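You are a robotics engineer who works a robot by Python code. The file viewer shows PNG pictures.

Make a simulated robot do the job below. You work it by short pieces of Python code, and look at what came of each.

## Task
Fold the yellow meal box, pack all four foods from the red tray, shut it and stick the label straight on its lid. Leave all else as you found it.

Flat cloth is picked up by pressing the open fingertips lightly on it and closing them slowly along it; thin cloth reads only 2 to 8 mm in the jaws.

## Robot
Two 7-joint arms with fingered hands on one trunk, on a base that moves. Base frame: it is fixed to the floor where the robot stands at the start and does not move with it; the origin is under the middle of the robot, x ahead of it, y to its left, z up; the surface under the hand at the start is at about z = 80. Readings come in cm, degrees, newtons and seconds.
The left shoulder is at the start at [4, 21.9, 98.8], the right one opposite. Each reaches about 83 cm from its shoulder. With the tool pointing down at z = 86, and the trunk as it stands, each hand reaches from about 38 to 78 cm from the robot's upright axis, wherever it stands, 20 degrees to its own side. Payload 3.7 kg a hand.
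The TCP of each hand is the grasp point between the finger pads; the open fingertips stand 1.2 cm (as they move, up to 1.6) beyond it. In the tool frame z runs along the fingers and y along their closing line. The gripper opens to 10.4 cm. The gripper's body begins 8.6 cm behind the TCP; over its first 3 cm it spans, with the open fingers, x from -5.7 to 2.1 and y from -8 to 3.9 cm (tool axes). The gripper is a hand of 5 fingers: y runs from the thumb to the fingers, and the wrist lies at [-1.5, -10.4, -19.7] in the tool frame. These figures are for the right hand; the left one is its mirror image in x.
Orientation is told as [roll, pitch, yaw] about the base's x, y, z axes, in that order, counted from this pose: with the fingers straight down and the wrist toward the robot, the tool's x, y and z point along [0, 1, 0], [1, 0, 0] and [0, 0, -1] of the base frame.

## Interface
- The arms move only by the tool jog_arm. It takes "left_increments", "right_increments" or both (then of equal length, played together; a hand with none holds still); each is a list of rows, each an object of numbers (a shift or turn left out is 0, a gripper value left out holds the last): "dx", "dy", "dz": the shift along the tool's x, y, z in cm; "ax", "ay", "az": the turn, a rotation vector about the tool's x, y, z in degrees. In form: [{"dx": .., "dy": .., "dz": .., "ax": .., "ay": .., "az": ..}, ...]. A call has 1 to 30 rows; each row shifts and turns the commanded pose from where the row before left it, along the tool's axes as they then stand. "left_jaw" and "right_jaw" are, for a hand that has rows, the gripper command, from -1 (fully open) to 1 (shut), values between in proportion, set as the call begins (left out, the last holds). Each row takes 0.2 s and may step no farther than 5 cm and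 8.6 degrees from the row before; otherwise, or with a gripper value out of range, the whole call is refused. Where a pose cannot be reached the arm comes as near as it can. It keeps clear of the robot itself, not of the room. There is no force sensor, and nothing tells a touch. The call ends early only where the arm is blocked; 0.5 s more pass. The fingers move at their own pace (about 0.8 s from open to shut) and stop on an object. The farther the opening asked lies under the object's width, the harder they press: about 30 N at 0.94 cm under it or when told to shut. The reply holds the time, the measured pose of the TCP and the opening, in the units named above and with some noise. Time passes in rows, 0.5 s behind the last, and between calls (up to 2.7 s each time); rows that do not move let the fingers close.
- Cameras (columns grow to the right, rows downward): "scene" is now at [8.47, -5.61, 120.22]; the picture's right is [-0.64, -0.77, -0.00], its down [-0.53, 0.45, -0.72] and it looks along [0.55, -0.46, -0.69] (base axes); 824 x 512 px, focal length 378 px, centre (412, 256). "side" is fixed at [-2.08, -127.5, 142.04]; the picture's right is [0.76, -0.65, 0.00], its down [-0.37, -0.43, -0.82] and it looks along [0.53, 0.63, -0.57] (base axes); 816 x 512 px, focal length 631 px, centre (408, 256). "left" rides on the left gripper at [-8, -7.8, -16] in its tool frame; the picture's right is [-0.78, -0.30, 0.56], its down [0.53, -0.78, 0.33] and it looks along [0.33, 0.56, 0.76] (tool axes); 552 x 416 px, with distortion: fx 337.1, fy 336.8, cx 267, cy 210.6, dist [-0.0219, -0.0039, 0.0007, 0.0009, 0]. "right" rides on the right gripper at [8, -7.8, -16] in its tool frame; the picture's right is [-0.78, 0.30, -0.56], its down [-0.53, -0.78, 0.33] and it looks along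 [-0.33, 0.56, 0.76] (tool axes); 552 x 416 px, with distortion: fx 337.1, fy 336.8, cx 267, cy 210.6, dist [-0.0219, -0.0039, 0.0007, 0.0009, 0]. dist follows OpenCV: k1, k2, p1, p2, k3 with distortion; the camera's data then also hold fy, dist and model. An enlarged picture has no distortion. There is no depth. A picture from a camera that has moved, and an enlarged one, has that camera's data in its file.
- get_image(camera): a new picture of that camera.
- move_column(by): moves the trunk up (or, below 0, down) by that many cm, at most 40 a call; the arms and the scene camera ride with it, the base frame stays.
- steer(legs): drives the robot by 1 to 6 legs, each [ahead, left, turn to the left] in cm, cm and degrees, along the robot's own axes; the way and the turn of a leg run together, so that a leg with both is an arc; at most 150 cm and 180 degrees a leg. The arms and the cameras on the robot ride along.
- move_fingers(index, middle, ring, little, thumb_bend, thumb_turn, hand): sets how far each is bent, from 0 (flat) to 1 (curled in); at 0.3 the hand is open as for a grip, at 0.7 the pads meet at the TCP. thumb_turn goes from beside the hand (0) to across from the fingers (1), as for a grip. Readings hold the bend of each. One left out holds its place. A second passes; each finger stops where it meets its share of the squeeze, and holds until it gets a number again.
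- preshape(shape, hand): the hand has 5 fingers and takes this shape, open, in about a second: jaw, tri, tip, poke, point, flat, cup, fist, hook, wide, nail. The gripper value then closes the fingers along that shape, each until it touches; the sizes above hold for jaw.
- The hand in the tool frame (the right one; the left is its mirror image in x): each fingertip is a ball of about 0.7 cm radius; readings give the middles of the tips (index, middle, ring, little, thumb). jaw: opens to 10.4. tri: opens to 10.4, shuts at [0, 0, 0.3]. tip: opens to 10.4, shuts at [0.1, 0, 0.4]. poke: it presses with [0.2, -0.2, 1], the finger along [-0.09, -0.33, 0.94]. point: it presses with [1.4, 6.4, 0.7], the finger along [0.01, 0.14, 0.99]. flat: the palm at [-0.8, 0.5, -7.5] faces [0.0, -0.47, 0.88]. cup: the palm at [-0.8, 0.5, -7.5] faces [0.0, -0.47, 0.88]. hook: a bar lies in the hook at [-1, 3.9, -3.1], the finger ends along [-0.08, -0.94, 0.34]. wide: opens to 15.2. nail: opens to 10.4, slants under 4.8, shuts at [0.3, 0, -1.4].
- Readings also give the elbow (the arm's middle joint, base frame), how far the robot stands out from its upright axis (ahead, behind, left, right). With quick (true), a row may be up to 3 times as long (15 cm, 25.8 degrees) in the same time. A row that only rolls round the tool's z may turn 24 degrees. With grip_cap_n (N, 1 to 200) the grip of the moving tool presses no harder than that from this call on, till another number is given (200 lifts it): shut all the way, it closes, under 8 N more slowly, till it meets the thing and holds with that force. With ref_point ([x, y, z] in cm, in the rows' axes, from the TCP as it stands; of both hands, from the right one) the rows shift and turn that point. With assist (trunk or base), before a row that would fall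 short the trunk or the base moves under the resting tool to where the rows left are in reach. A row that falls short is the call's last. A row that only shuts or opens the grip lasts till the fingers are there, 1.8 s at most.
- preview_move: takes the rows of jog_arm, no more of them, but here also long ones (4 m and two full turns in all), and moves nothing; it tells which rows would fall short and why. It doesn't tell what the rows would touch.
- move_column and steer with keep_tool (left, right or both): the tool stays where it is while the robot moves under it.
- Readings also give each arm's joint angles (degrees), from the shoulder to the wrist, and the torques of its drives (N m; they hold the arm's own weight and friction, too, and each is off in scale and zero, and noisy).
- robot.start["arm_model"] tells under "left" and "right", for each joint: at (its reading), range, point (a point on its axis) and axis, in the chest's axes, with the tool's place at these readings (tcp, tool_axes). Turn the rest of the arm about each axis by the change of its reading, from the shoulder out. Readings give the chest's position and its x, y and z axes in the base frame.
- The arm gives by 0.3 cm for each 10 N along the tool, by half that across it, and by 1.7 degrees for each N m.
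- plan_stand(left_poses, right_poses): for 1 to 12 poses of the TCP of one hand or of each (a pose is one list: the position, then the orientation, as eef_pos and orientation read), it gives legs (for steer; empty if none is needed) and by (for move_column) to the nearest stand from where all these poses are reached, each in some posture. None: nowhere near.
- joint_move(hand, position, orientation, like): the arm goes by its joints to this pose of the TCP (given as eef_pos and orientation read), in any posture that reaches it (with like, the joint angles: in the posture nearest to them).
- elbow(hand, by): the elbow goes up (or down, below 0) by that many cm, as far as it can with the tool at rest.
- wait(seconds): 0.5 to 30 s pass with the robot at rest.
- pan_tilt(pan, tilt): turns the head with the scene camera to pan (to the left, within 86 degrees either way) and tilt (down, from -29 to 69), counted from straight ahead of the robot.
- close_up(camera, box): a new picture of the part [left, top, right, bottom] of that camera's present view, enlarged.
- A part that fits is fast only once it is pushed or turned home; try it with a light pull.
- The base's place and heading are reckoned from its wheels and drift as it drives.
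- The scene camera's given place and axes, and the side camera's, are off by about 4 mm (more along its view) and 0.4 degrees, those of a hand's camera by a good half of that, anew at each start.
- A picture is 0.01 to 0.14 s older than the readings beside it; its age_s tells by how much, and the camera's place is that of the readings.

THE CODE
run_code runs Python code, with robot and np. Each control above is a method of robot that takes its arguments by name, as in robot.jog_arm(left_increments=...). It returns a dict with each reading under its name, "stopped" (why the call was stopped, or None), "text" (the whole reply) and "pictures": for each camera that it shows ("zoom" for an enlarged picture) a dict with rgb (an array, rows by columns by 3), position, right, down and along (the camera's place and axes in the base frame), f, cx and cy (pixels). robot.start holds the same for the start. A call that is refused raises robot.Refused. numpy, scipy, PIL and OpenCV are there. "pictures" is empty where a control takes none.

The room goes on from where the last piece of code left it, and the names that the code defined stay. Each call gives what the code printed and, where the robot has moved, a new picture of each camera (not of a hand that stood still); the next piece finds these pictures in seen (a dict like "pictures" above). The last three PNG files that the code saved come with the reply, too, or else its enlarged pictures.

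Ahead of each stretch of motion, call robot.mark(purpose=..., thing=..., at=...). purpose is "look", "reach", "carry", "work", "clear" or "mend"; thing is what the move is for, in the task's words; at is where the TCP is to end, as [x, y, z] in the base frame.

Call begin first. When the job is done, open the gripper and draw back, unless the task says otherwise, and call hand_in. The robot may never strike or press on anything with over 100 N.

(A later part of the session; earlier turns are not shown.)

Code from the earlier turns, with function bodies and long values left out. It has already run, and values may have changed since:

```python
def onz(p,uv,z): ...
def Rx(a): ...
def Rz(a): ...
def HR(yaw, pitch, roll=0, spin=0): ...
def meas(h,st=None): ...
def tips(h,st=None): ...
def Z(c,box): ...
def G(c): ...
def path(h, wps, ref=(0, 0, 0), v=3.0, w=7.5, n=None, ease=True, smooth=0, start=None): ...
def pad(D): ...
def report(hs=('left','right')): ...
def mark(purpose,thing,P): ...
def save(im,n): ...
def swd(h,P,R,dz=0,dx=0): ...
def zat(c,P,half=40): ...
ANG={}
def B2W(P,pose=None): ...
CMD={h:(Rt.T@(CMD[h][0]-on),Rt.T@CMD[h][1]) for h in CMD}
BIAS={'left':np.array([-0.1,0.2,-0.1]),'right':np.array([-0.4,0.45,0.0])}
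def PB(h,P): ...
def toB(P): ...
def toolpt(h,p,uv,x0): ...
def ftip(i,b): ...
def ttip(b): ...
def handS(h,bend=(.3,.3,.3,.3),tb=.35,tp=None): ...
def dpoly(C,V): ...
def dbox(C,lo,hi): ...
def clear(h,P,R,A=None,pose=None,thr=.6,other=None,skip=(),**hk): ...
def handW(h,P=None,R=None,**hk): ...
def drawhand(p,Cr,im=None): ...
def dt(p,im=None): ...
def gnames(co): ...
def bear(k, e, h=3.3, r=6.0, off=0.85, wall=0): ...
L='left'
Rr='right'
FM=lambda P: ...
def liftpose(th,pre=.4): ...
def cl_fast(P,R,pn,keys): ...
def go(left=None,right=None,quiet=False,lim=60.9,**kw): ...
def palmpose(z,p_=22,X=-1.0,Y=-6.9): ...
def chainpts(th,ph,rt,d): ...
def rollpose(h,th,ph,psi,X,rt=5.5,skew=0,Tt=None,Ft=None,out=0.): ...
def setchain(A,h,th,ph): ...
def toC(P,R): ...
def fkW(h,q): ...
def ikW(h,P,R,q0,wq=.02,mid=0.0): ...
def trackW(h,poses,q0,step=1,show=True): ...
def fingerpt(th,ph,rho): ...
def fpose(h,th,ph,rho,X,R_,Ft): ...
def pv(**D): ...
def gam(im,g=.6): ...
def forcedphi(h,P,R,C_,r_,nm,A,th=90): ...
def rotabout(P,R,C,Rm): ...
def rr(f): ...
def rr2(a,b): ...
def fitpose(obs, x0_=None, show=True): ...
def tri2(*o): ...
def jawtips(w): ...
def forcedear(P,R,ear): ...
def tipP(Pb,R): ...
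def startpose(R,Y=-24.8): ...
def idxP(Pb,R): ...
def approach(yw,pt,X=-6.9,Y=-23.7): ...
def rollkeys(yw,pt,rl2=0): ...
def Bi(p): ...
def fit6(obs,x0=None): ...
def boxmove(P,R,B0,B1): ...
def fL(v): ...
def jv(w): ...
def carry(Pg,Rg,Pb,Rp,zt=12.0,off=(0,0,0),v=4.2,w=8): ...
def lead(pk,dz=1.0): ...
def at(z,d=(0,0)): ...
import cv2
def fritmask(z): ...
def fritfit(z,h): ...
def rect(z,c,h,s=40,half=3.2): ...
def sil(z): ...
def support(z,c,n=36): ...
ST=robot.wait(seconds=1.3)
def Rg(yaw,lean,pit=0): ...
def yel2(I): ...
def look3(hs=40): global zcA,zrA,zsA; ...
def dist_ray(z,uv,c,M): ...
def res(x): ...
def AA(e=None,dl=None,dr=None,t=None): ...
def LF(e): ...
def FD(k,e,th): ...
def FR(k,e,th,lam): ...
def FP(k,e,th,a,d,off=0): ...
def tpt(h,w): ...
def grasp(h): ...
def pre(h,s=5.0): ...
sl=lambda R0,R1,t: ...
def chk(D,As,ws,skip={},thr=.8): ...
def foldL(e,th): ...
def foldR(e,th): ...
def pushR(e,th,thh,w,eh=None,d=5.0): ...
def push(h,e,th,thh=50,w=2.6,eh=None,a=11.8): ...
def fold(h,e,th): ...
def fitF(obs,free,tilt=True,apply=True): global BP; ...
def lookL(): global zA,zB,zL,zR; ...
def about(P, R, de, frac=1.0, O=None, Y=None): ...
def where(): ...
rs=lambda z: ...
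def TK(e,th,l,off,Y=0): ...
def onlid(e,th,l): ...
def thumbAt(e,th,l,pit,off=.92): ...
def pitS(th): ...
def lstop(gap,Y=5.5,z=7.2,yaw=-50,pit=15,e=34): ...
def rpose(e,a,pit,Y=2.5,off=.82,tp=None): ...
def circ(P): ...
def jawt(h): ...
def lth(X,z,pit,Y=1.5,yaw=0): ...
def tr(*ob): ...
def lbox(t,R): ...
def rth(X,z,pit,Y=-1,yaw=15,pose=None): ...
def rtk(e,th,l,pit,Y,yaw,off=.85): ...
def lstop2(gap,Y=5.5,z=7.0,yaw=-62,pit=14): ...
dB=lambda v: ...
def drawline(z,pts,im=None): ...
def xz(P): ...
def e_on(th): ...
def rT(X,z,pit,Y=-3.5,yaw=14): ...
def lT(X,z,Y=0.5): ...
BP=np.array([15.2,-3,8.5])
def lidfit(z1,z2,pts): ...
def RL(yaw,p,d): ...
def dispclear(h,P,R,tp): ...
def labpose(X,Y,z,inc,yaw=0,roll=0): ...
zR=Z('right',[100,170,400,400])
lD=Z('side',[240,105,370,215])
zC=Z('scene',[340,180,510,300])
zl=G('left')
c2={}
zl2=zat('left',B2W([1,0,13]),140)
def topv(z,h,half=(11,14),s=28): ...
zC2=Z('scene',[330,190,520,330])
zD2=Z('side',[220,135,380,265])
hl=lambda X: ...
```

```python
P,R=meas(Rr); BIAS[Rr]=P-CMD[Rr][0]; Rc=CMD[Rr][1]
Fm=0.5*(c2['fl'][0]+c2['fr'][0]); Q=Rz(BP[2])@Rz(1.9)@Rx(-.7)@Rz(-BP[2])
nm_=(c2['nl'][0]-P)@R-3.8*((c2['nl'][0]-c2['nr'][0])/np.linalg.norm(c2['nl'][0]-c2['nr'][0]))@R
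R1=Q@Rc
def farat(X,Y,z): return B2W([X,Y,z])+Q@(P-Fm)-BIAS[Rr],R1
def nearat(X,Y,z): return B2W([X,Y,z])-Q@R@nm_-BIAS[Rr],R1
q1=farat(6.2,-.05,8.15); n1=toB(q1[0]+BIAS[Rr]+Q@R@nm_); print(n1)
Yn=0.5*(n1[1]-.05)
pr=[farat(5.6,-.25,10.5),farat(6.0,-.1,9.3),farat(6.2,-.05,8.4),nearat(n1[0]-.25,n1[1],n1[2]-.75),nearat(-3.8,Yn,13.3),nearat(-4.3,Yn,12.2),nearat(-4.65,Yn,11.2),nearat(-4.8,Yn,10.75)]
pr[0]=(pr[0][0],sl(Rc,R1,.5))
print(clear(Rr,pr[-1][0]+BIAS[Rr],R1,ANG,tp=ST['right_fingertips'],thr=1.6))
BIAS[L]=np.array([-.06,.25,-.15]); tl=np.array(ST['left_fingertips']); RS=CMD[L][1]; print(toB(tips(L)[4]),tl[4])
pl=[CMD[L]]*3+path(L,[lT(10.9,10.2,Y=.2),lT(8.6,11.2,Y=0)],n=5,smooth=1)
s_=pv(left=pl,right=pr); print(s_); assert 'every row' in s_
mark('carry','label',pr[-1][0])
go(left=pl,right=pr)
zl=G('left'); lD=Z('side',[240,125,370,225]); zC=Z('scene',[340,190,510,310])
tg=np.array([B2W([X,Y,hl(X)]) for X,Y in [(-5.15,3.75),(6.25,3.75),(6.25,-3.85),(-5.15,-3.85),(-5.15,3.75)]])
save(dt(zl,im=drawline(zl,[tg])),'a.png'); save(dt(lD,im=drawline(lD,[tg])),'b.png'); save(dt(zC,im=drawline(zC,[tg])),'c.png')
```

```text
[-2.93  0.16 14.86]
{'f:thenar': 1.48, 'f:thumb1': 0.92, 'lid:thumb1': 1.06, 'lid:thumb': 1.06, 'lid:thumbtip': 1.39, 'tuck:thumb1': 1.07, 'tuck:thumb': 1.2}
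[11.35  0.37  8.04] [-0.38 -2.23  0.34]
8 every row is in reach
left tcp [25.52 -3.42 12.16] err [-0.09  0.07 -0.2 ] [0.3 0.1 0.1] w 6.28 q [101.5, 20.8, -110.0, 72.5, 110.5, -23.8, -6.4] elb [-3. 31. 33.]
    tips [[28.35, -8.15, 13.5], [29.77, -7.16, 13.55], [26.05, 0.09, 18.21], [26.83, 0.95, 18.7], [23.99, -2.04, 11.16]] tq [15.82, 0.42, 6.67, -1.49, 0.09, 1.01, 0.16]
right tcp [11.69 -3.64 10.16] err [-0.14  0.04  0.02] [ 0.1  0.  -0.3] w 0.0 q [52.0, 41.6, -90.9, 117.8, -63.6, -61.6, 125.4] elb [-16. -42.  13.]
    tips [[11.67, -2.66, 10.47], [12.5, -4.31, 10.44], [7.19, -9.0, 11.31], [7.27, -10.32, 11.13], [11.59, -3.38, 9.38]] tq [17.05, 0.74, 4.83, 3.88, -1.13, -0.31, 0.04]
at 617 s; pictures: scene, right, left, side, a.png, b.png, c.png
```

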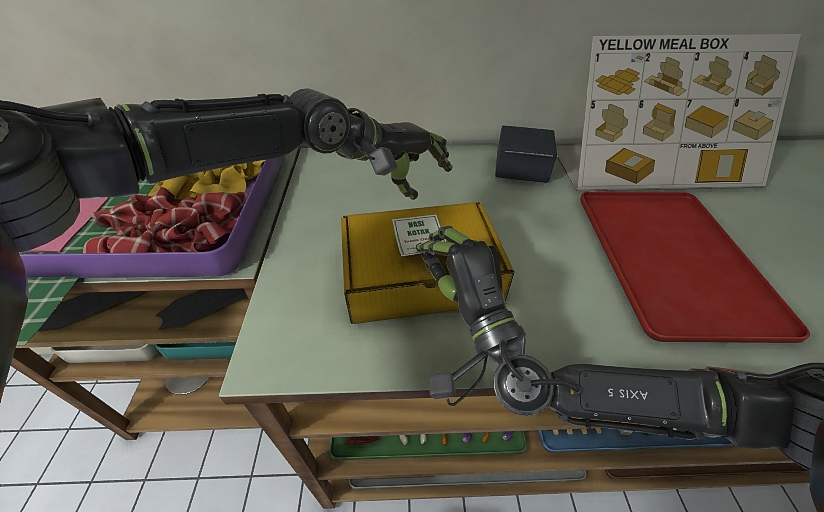

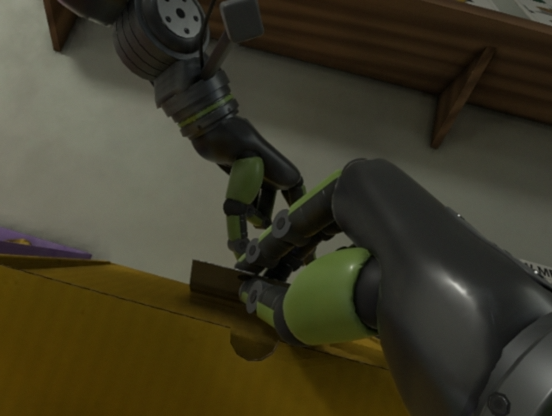

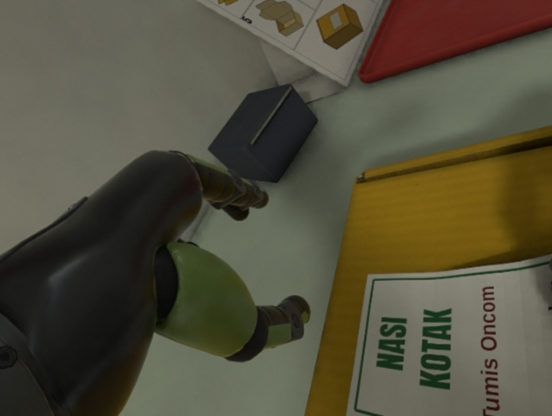

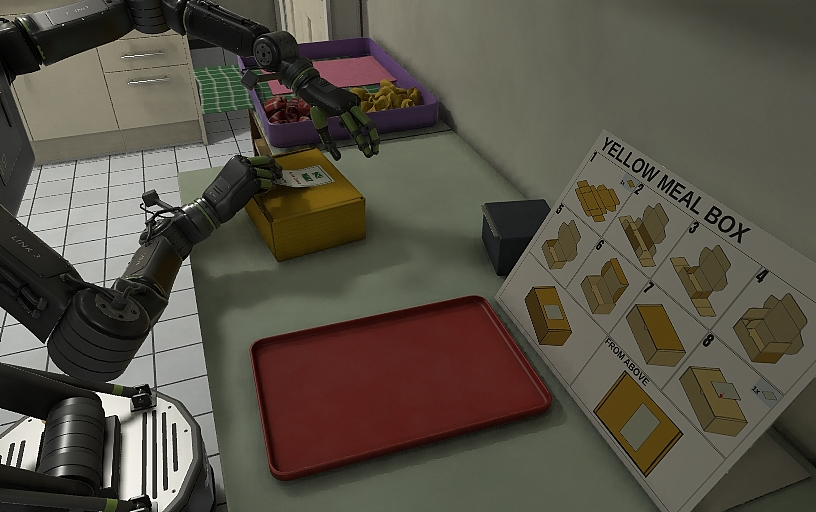

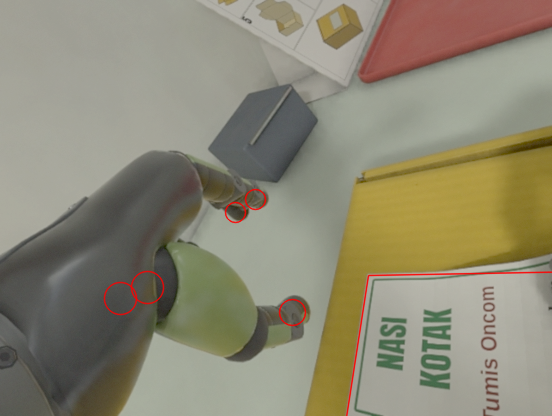

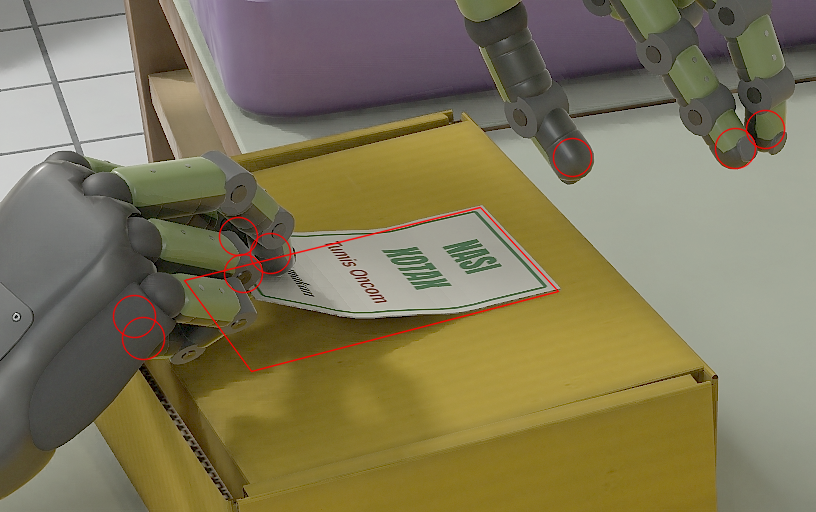

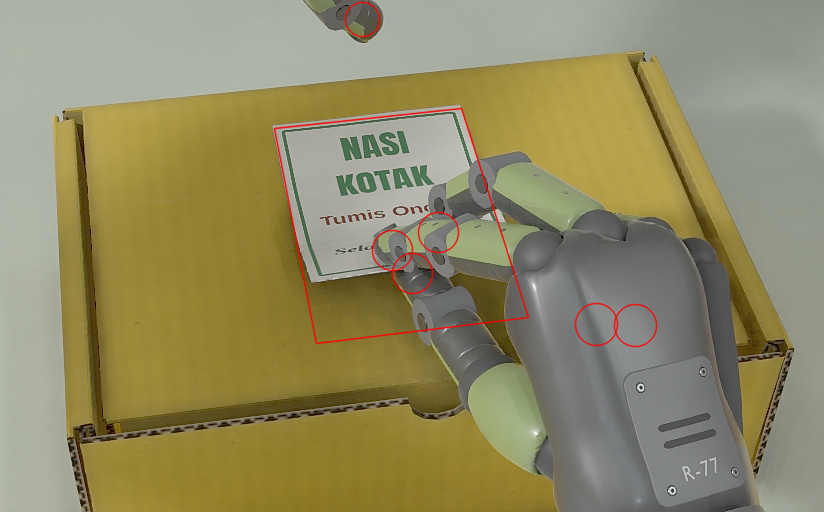

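```python
BIAS[L]=np.array([-.09,.1,-.2])
pl=[lT(7.6,11.1,Y=0),lT(5.9,10.6,Y=0),lT(5.0,9.6,Y=0),lT(4.9,8.85,Y=0),lT(4.9,8.5,Y=0)]
mark('work','label',pl[-1][0])
go(left=pl)
P0,R1=CMD[Rr]; hd=R1[:,2]*[1,1,0]; hd=(hd/np.linalg.norm(hd)+dB([1,0,0]))/2
pr=[(P0+[0,0,.2],R1),(P0+[0,0,.35],R1),(P0-.8*hd+[0,0,.45],R1),(P0-2.2*hd+[0,0,.6],R1),(P0-3.8*hd+[0,0,1.2],R1)]
mark('clear','label',pr[-1][0])
go(right=pr,right_jaw=jv(1.1))
zl=G('left'); lD=Z('side',[240,125,370,225]); zC=Z('scene',[340,190,510,310])
save(dt(lD,im=drawline(lD,[tg])),'b.png'); save(dt(zC,im=drawline(zC,[tg])),'c.png')
```

```text
left tcp [21.7  -3.68  9.8 ] err [-0.27  0.14  0.09] [0.2 0.  0.1] w 6.16 q [108.2, 21.0, -122.9, 83.7, 101.8, -12.6, 10.7] elb [-4. 31. 36.]
    tips [[24.52, -8.41, 11.15], [25.95, -7.42, 11.2], [22.22, -0.17, 15.85], [23.0, 0.69, 16.34], [20.19, -2.41, 8.78]] tq [13.62, 0.35, 5.51, -1.58, -0.02, 0.54, 0.09]
right tcp [ 8.08 -5.01 11.58] err [-0.25 -0.11  0.24] [ 0.1 -0.2 -0.2] w 1.46 q [50.8, 46.3, -92.2, 126.2, -64.1, -64.4, 122.2] elb [-17. -43.  13.]
    tips [[8.48, -4.08, 12.85], [9.19, -5.65, 12.36], [4.17, -9.92, 12.13], [4.22, -11.13, 11.97], [7.63, -4.75, 9.99]] tq [14.31, 1.14, 4.49, 5.01, -1.27, -0.28, -0.01]
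at 620 s; pictures: scene, right, left, side, b.png, c.png
```

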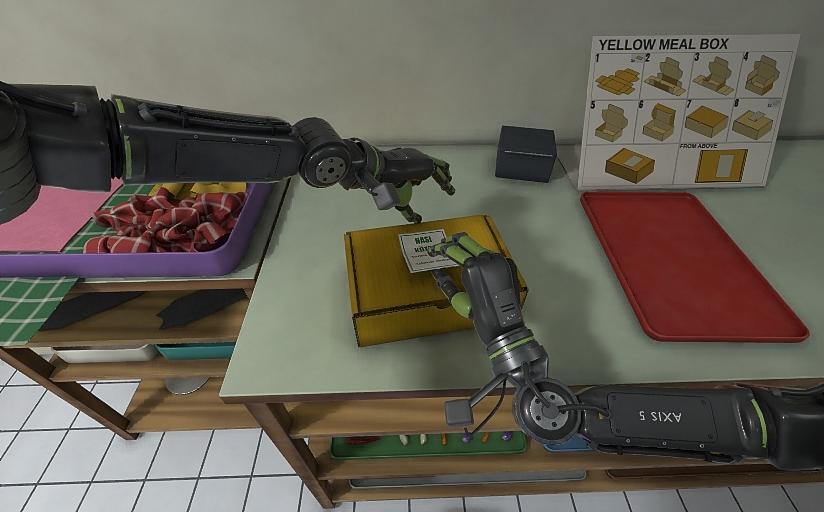

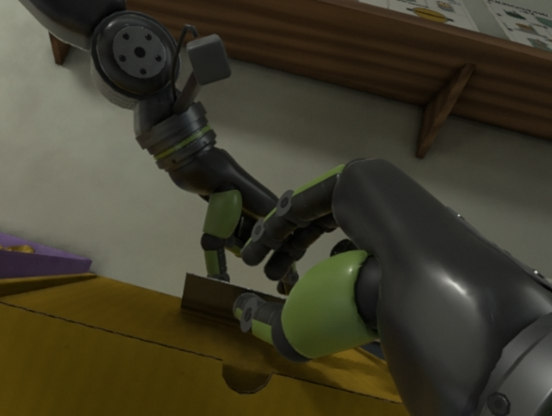

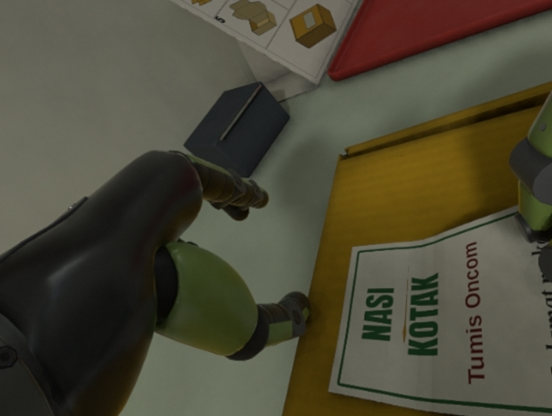

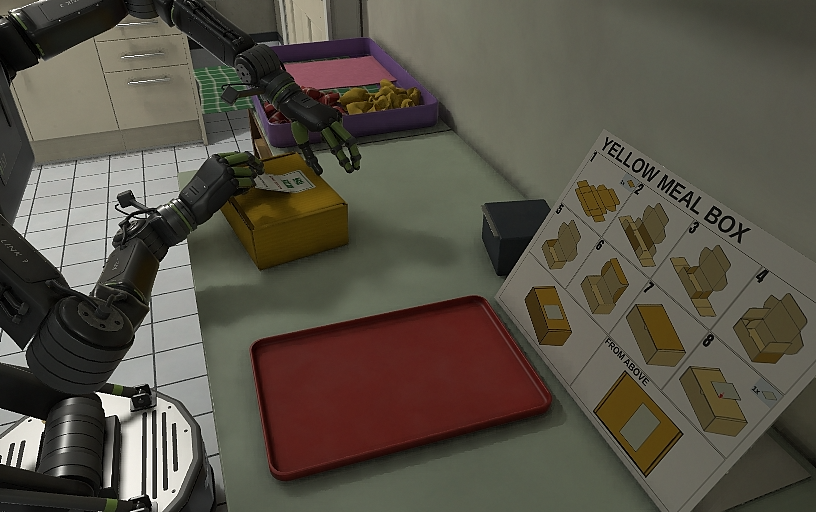

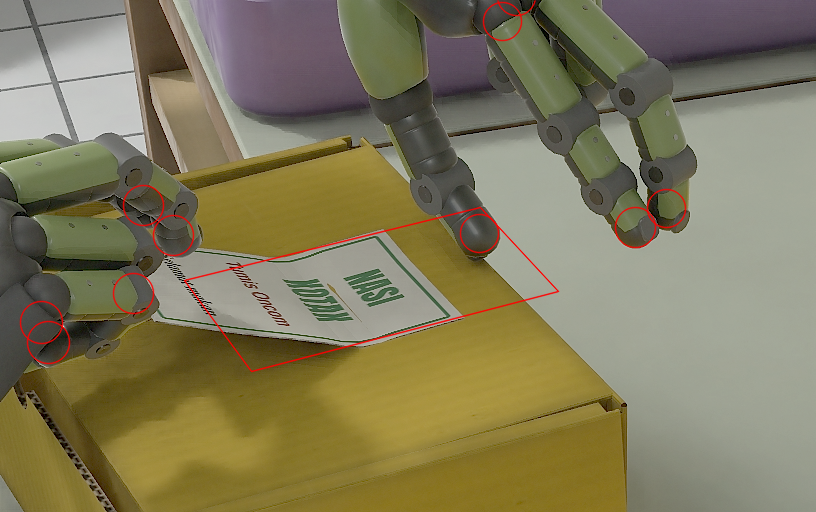

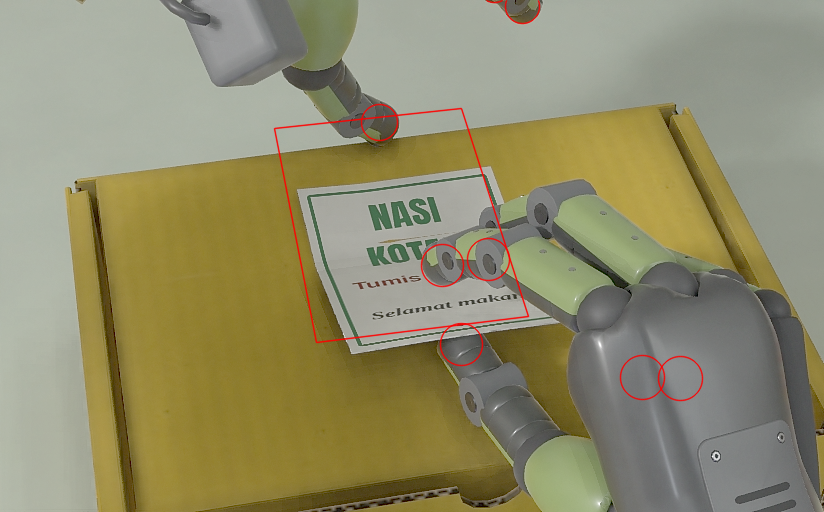

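```python
zC2=Z('scene',[330,200,550,360]); zD2=Z('side',[200,140,380,280])
BP=np.array([12.,-4.3,9.])
save(gam(zC2['rgb']),'a.png'); save(gam(zD2['rgb']),'b.png')
zR=Z('right',[160,220,330,350]); save(gam(zR['rgb'],.45),'c.png'); print(ST['right_bend'],ST['right_fingertips'])
```

```text
[0.65, 0.66, 0.97, 0.97, 0.63, 1.0] [[0.94, 1.27, 0.39], [-0.85, 1.18, 0.36], [-2.48, -0.71, -5.74], [-3.59, -0.77, -6.24], [0.05, -1.65, 0.26]]
at 620 s; pictures: a.png, b.png, c.png
```

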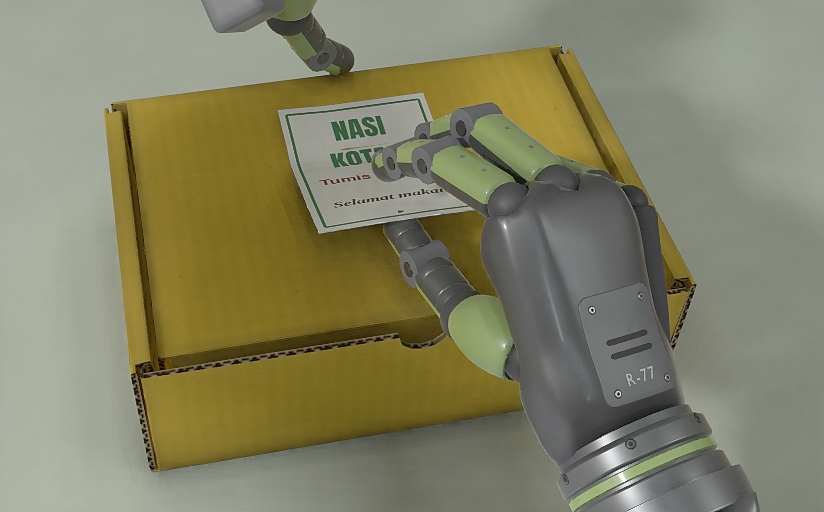

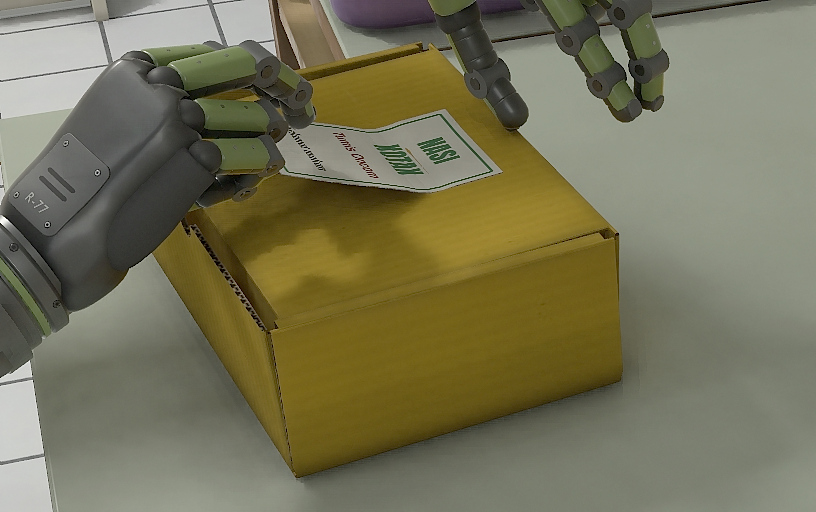

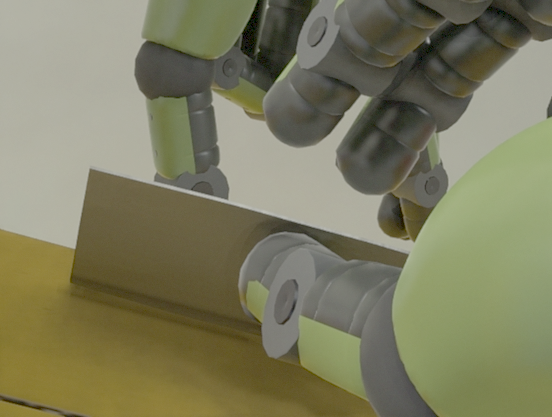

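```python
obs=[(zD2,(297,477),'box',(-8.33,-12.45,0)),(zD2,(622,379),'box',(8.33,-12.45,0)),(zD2,(620,236),'sr',2),(zD2,(272,333),'sr',3),
(zC2,(156,471),'box',(-8.3,12.35,0)),(zC2,(105,111),'sl',2),(zC2,(572,50),'sr',2),(zC2,(695,286),'sr',3),(zC2,(132,374),'sl',3)]
x=fitF(obs,[],tilt=False,apply=True)
print([toB(onz(zC2,uv,7.97)).round(2) for uv in [(277,110),(424,93)]],[toB(onz(zD2,uv,7.97)).round(2) for uv in [(445,110),(502,173)]])
print('nl',toB(tr((zC2,(318,233)),(zR,(91,167)))[0]).round(2),'thumbR',toB(tips(Rr)[4]).round(2),'thumbL',toB(tips(L)[4]).round(2))
im,px=topv(zC2,hl)
for X in (-7.5,8.62,6.25,-5.15): cv2.line(im,px(X,14),px(X,-14),(0,0,255),1)
for Y in (-11.25,11.25,3.8,-3.8): cv2.line(im,px(11,Y),px(-11,Y),(0,0,255),1)
save(im,'a.png')
```

```text
pose [11.78 -4.17  9.33  0.   -0.    0.  ] {} res [0.17 0.2  0.28 0.14 0.18 0.26 0.31 0.14 0.26]
[array([6.52, 3.84, 7.97]), array([ 6.33, -3.81,  7.97])] [array([6.35, 4.11, 7.97]), array([ 6.23, -3.72,  7.97])]
nl [-4.71  3.86 10.95] thumbR [-4.18  0.1   9.99] thumbL [8.61 0.2  9.  ]
at 620 s; pictures: a.png
```

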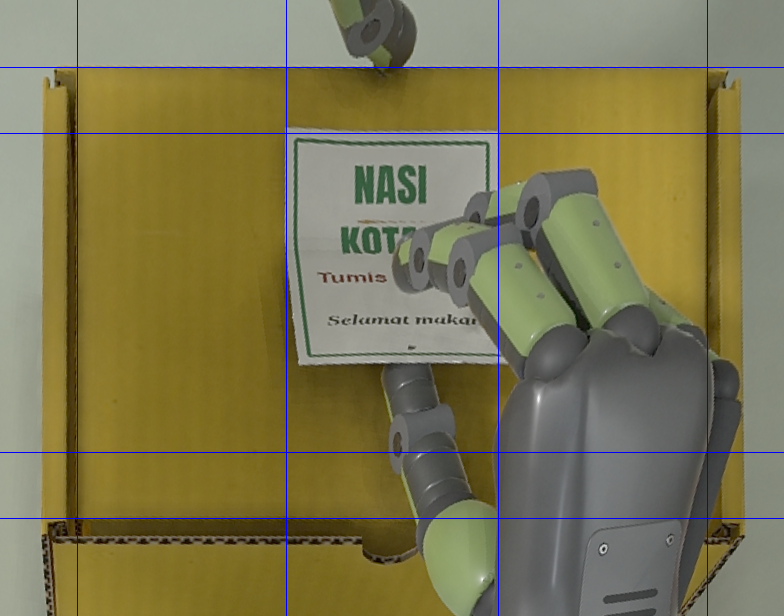

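```python
BIAS[L]=np.array([-.2,.12,-.2])
pl=[lT(8.5,9.6,Y=.2),lT(6.6,10.1,Y=.2),lT(4.4,9.8,Y=.2),lT(3.7,8.9,Y=.2),lT(3.75,8.1,Y=.1),lT(3.85,7.55,Y=0)]
mark('work','label',pl[-1][0])
go(left=pl); print(toB(tips(L)[4]).round(2),ST['left_fingertips'][4])
P0,R1=CMD[Rr]
pr=[(P0+dB([-d,-.1*d,.25*d]),R1) for d in (.4,1.0,1.7,2.3)]
mark('clear','label',pr[-1][0])
go(right=pr); report([L]); print(toB(tips(Rr)[4]).round(2),toB(tips(L)[4]).round(2))
tg=np.array([B2W([X,Y,hl(X)]) for X,Y in [(-5.05,3.8),(6.35,3.8),(6.35,-3.8),(-5.05,-3.8),(-5.05,3.8)]])
zC2=Z('scene',[330,200,550,360]); zD2=Z('side',[200,140,380,280]); zR=Z('right',[140,220,330,370])
save(drawline(zC2,[tg]),'a.png'); save(drawline(zD2,[tg]),'b.png'); save(gam(zR['rgb'],.45),'c.png')
```

```text
left tcp [16.96 -4.62  9.52] err [-0.34  0.41  0.76] [0.  0.  0.2] w 5.89 q [108.9, 23.7, -121.2, 95.5, 65.2, -15.7, 47.6] elb [-4. 32. 37.]
    tips [[19.78, -9.34, 10.89], [21.21, -8.35, 10.93], [17.47, -1.08, 15.55], [18.24, -0.22, 16.04], [15.72, -3.5, 8.78]] tq [7.2, -3.13, 1.04, -0.33, -0.02, -0.45, -0.04]
[4.   0.01 8.78] [-0.3, -1.79, 0.2]
right tcp [ 5.85 -5.49 12.01] err [-0.24  0.01  0.1 ] [ 0.1 -0.1 -0.4] w 1.19 q [49.0, 48.3, -92.4, 130.2, -65.3, -65.7, 120.5] elb [-18. -44.  13.]
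    tips [[6.26, -4.56, 13.28], [6.97, -6.13, 12.78], [2.09, -10.3, 12.59], [1.98, -11.59, 12.41], [5.61, -5.24, 10.61]] tq [13.03, 2.56, 3.98, 4.25, -1.29, -0.2, 0.04]
left tcp [16.94 -4.67  9.58] err [-0.36  0.36  0.82] [ 0.  -0.   0.1] w 5.79 q [108.8, 23.7, -121.1, 95.4, 65.0, -15.7, 47.6] elb [-5. 32. 36.]
    tips [[19.76, -9.39, 10.95], [21.18, -8.41, 10.99], [17.46, -1.13, 15.61], [18.24, -0.27, 16.1], [15.71, -3.62, 8.94]] tq [7.45, -2.27, 1.81, 0.08, -0.01, -0.45, -0.01]
[-6.26 -0.06 10.61] [ 3.97 -0.1   8.94]
at 624 s; pictures: scene, right, left, side, a.png, b.png, c.png
```

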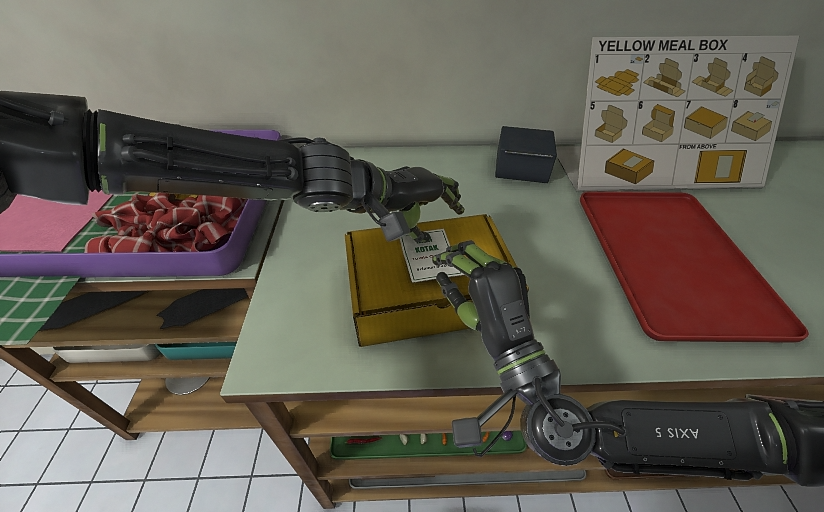

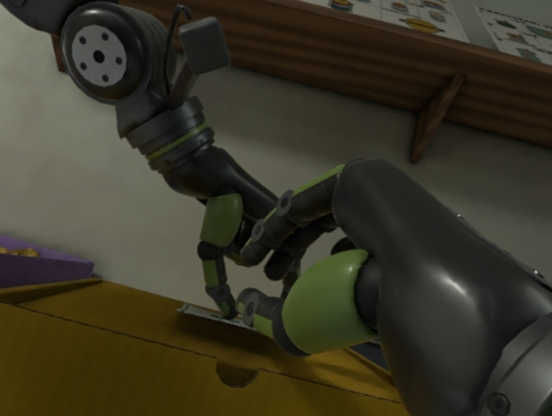

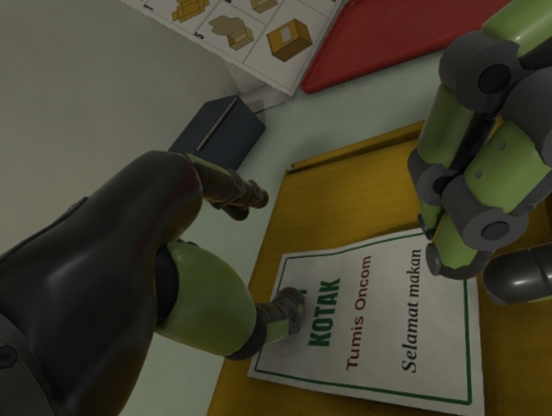

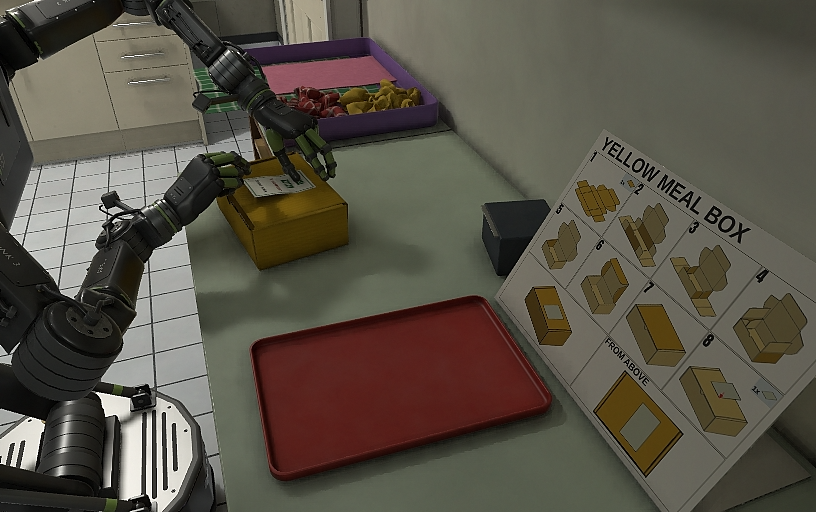

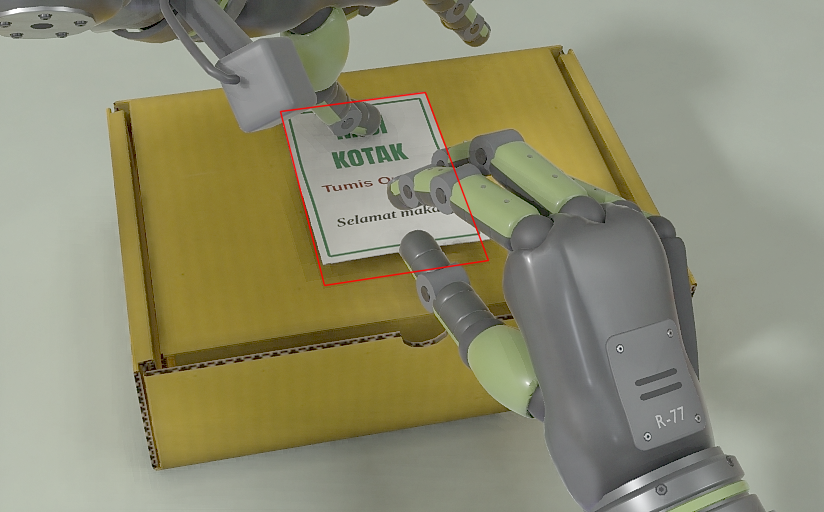

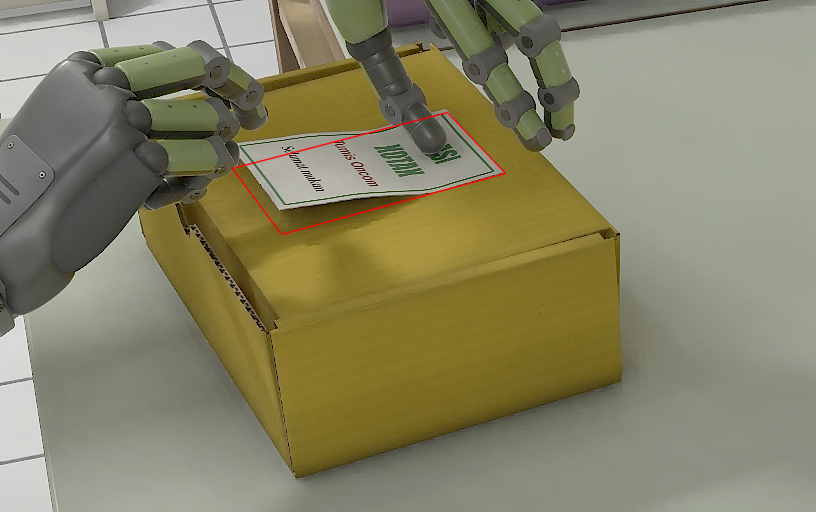

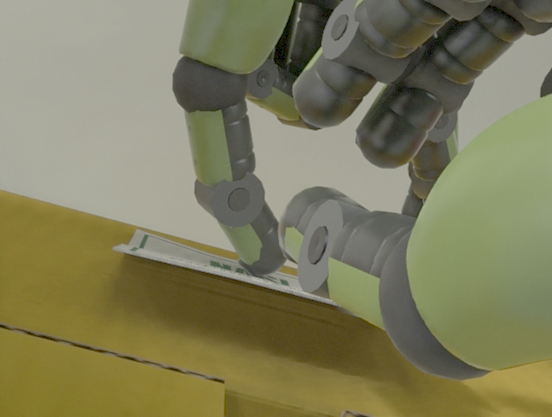

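```python
P0,R1=CMD[Rr]; Re=HR(15,45)
pr=path(Rr,[(P0+[-1,-2.5,3.2],R1),(np.array([5,-13,19.]),sl(R1,Re,.35)),(np.array([9,-25,23.]),Re)],v=2.6,w=6,smooth=1)
pl1=[lT(3.7,8.8,Y=0),lT(2.9,9.8,Y=0),lT(1.2,9.9,Y=0),lT(.45,9.1,Y=0),lT(.45,8.2,Y=0),lT(.55,7.7,Y=0)]
pl2=[lT(.45,8.7,Y=0),lT(-.3,9.7,Y=0),lT(-2.4,10.0,Y=0),lT(-3.7,9.3,Y=0),lT(-3.75,8.2,Y=0),lT(-3.65,7.6,Y=0)]
print(len(pr),[round(swd(Rr,*q),1) for q in pr],[round(swd(L,*q),1) for q in pl2])
D=pad({L:pl1+pl2,Rr:pr})
for i in range(len(D[L])):
    wv=1.2 if i<6 else 10.4
    a=handW(L,*D[L][i],tp=tl); C,r=handW(Rr,*D[Rr][i],tp=tpt(Rr,wv))
    print(clear(Rr,*D[Rr][i],ANG,tp=tpt(Rr,wv),thr=1.5),round((np.linalg.norm(C[:,None]-a[0][None],axis=2)-r[:,None]-a[1][None]).min(),1),end='; ')
s_=pv(left=pl1+pl2,right=pr); print(s_); assert 'every row' in s_
mark('work','label',pl1[-1][0])
go(left=pl1,right=pr[:6]); print(toB(tips(L)[4]).round(2))
mark('work','label',pl2[-1][0])
go(left=pl2,right=pr[6:],right_jaw=-1.0); print(toB(tips(L)[4]).round(2))
zC2=Z('scene',[330,200,550,360]); zD2=Z('side',[200,140,380,280])
save(drawline(zC2,[tg]),'a.png'); save(drawline(zD2,[tg]),'b.png')
```

```text
11 [np.float64(28.5), np.float64(27.1), np.float64(24.9), np.float64(23.0), np.float64(21.9), np.float64(21.7), np.float64(22.1), np.float64(22.9), np.float64(23.9), np.float64(25.1), np.float64(26.0)] [np.float64(41.7), np.float64(41.0), np.float64(39.2), np.float64(38.1), np.float64(38.1), np.float64(38.2)]
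{} 6.3; {} 6.5; {} 6.3; {} 6.5; {} 7.7; {} 9.2; {} 10.4; {} 11.4; {} 12.9; {} 15.0; {} 16.8; {} 17.0; 12 right hand would fall short: row 5, 6, 7 (row 5: joint 4 at its end (1 is at the shoulder); short by 2.3 cm and 4.0 degrees; another posture of the arm reaches the last pose; with assist the robot looks for a place from which the rows are in reach)
Traceback (most recent call last):
  File "code376", line 11, in <module>
    s_=pv(left=pl1+pl2,right=pr); print(s_); assert 'every row' in s_
                                                    ^^^^^^^^^^^^^^^^^
AssertionError
at 624 s; pictures: scene, side
```

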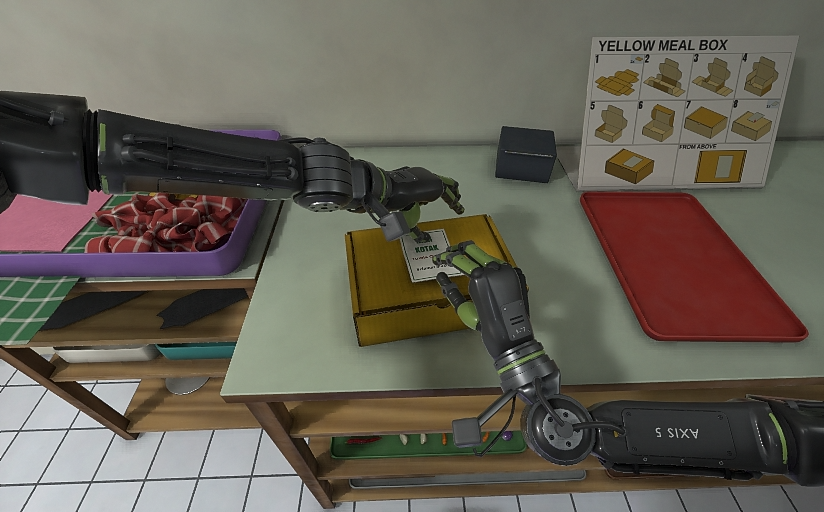

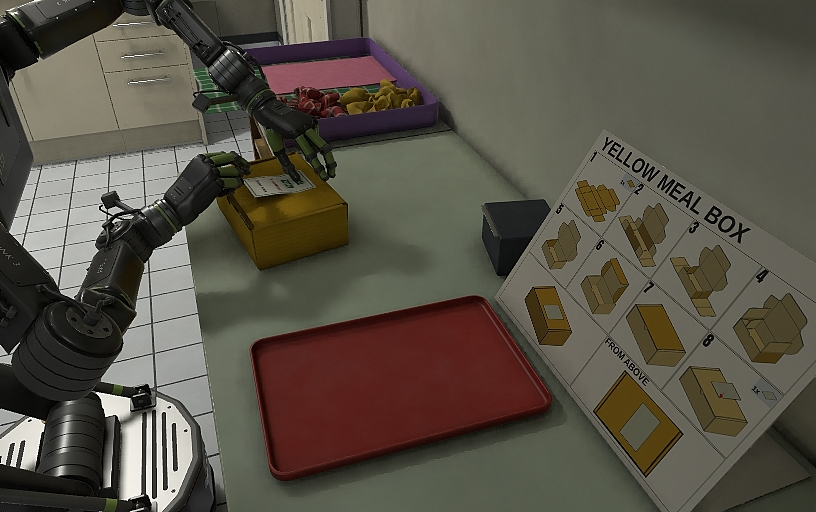

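```python
Re=HR(15,40)
pr=path(Rr,[(P0+[1.3,-2.6,3.0],sl(R1,Re,.08)),(np.array([11,-15.5,18.5]),sl(R1,Re,.45)),(np.array([13.5,-26,22.]),Re)],v=2.6,w=6,smooth=1)
print(len(pr),[round(float(swd(Rr,*q)),1) for q in pr])
D=pad({L:pl1+pl2,Rr:pr}); dm=[]
for i in range(len(D[L])):
    wv=1.2 if i<6 else 10.4
    a=handW(L,*D[L][i],tp=tl); C,r=handW(Rr,*D[Rr][i],tp=tpt(Rr,wv)); dm.append((np.linalg.norm(C[:,None]-a[0][None],axis=2)-r[:,None]-a[1][None]).min())
    print(clear(Rr,*D[Rr][i],ANG,tp=tpt(Rr,wv),thr=1.2),round(dm[-1],1),end='; ')
s_=pv(left=pl1+pl2,right=pr); print(s_); assert 'every row' in s_ and min(dm)>2.5
mark('work','label',pl1[-1][0])
go(left=pl1,right=pr[:6]); print(toB(tips(L)[4]).round(2))
mark('work','label',pl2[-1][0])
go(left=pl2,right=pr[6:],right_jaw=-1.0); print(toB(tips(L)[4]).round(2))
zC2=Z('scene',[330,200,550,360]); zD2=Z('side',[200,140,380,280])
save(drawline(zC2,[tg]),'a.png'); save(drawline(zD2,[tg]),'b.png')
```

```text
11 [28.9, 28.0, 27.1, 26.7, 26.7, 26.9, 27.3, 28.0, 29.0, 30.2, 31.1]
{} 5.5; {} 5.0; {} 4.5; {} 3.8; {} 5.0; {} 7.0; {} 9.8; {} 11.5; {} 12.9; {} 14.7; {} 16.6; {} 16.8; 12 every row is in reach
left tcp [13.74 -5.37  9.74] err [-0.31  0.2   0.83] [ 0.1 -0.   0.1] w 5.98 q [105.4, 26.5, -114.9, 102.6, 54.6, -23.5, 55.2] elb [-5. 34. 35.]
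    tips [[16.56, -10.09, 11.1], [17.98, -9.11, 11.14], [14.25, -1.84, 15.78], [15.03, -0.98, 16.27], [12.47, -4.14, 8.98]] tq [9.26, -1.87, 2.77, 0.0, -0.05, -0.04, 0.01]
right tcp [ 10.8  -15.97  18.5 ] err [-0.18 -0.12 -0.05] [ 0.2 -0.2  0.2] w 1.19 q [70.7, 69.9, -86.7, 136.2, -25.4, -46.3, 109.0] elb [-24. -51.  24.]
    tips [[11.48, -14.86, 19.47], [12.02, -16.54, 19.16], [7.08, -20.34, 20.67], [6.9, -21.63, 20.77], [10.29, -15.96, 17.15]] tq [12.11, 2.0, 5.23, 1.91, -1.16, -0.15, 0.04]
[ 0.69 -0.09  8.98]
left tcp [ 9.76 -6.08  9.44] err [-0.14  0.17  0.63] [0.1 0.1 0.1] w 5.84 q [103.3, 28.6, -111.2, 111.7, 45.5, -31.1, 63.7] elb [-5. 35. 34.]
    tips [[12.58, -10.81, 10.8], [14.01, -9.82, 10.84], [10.29, -2.55, 15.48], [11.06, -1.69, 15.97], [8.43, -5.0, 8.72]] tq [9.26, -1.53, 3.3, -0.18, -0.08, -0.15, 0.0]
right tcp [ 13.31 -26.26  22.  ] err [-0.19 -0.26  0.  ] [ 0.2 -0.2 -0.1] w 10.31 q [94.9, 79.8, -90.0, 127.3, 32.1, -34.7, 64.3] elb [-28. -53.  28.]
    tips [[17.52, -24.2, 25.35], [18.15, -25.82, 25.51], [10.0, -29.72, 25.84], [9.78, -30.93, 26.26], [9.05, -27.4, 17.94]] tq [12.71, -1.19, 5.74, 0.04, -0.81, 0.52, 0.02]
[-3.44 -0.28  8.72]
at 628 s; pictures: scene, right, left, side, a.png, b.png
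```

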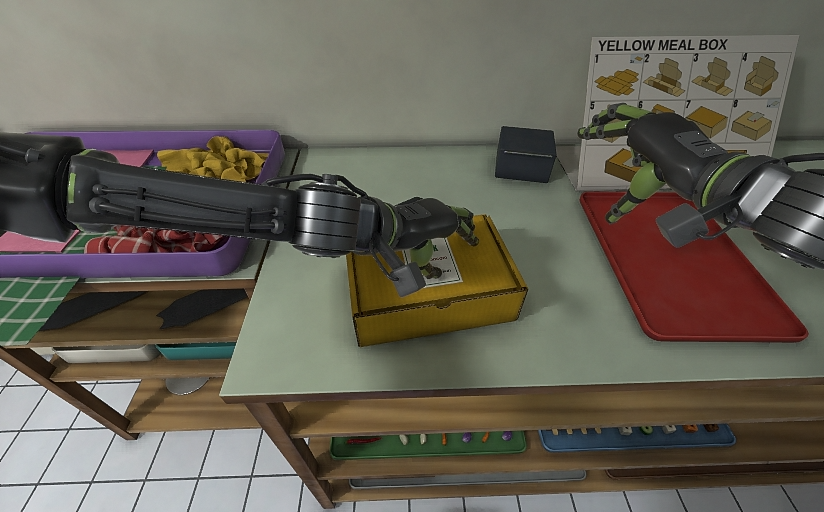

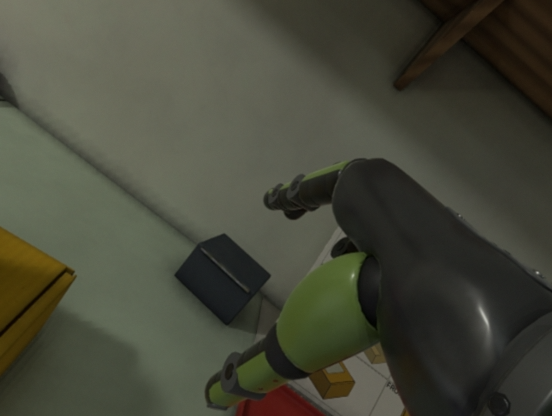

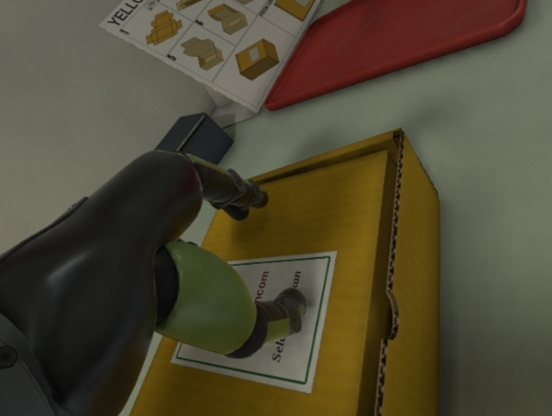

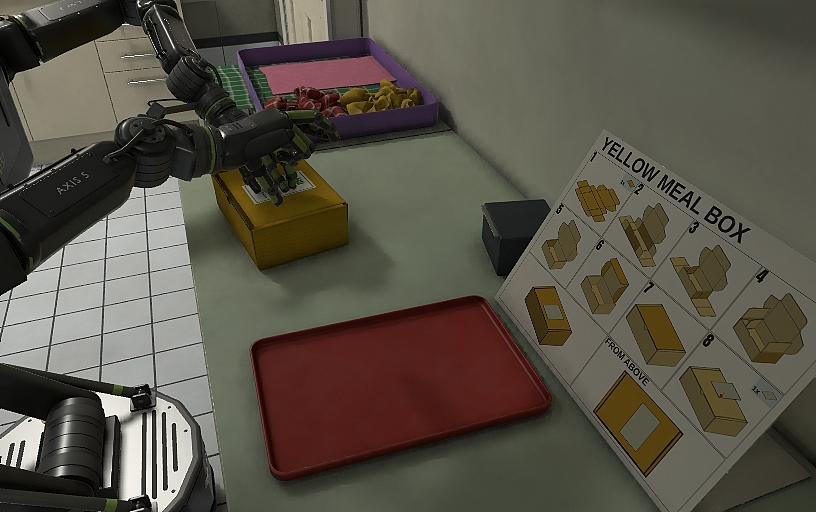

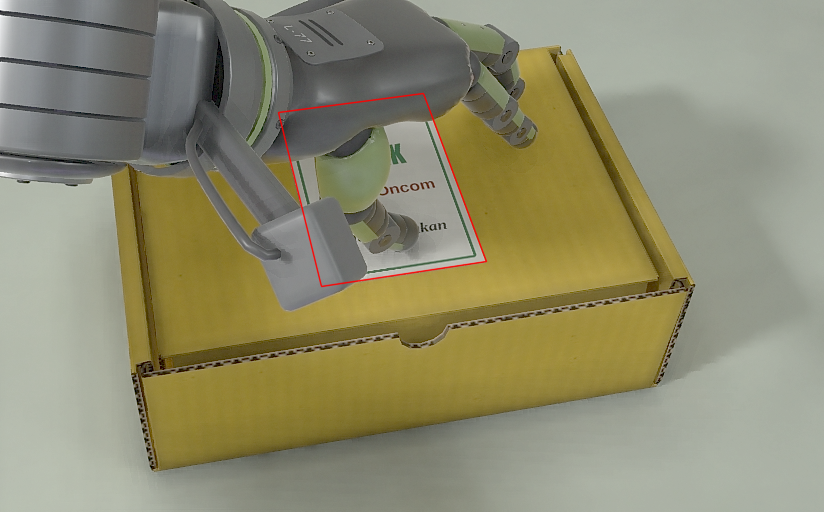

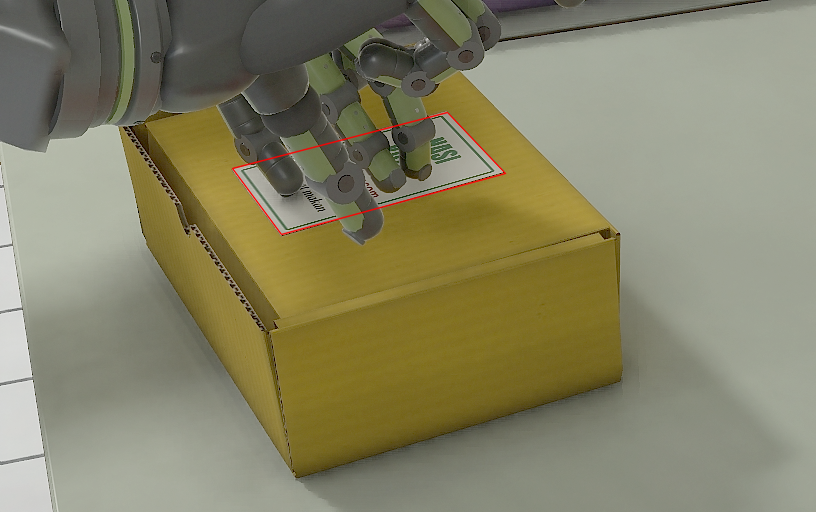

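```python
P0,RS=CMD[L]; Re=HR(-25,25)
pl=[(P0+[0,0,1.1],RS),(P0+[0,.4,3.0],RS)]
pl+=path(L,[(P0+[.3,3,7],sl(RS,Re,.15)),(np.array([11,8,20.]),sl(RS,Re,.6)),(np.array([11.5,19,22.]),Re)],start=pl[-1],v=3,w=7,smooth=1)
print([round(float(swd(L,*q)),1) for q in pl])
s_=pv(left=pl); print(s_); assert 'every row' in s_
mark('clear','label',pl[-1][0])
go(left=pl[:3],quiet=True); go(left=pl[3:],left_jaw=-1.0); print(ST['left_bend'])
zC2=Z('scene',[330,200,550,360]); zD2=Z('side',[200,140,380,280])
save(gam(zC2['rgb']),'a.png'); save(gam(zD2['rgb']),'b.png')
im,px=topv(zC2,hl)
for X in (-7.5,8.62,.56): cv2.line(im,px(X,14),px(X,-14),(0,0,255),1)
for Y in (-11.25,11.25,0): cv2.line(im,px(11,Y),px(-11,Y),(0,0,255),1)
save(im,'c.png')
```

```text
[38.1, 37.9, 37.4, 36.5, 35.4, 34.4, 33.5, 32.7, 32.1, 31.6, 31.2, 31.0, 31.1]
13 every row is in reach
left tcp [11.49 19.29 21.94] err [-0.01  0.29 -0.06] [ 0.1 -0.3 -0.3] w 9.84 q [127.3, 70.4, -116.3, 127.2, 61.4, -40.7, 51.1] elb [-22.  51.  35.]
    tips [[15.95, 16.17, 24.12], [16.81, 17.74, 24.08], [9.86, 22.77, 26.63], [9.94, 24.02, 27.26], [6.73, 21.56, 19.25]] tq [8.06, -4.84, 6.45, -1.55, -0.59, 0.72, 0.23]
[0.3, 0.3, 0.95, 0.96, 0.34, 0.97]
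at 632 s; pictures: scene, left, side, a.png, b.png, c.png
```

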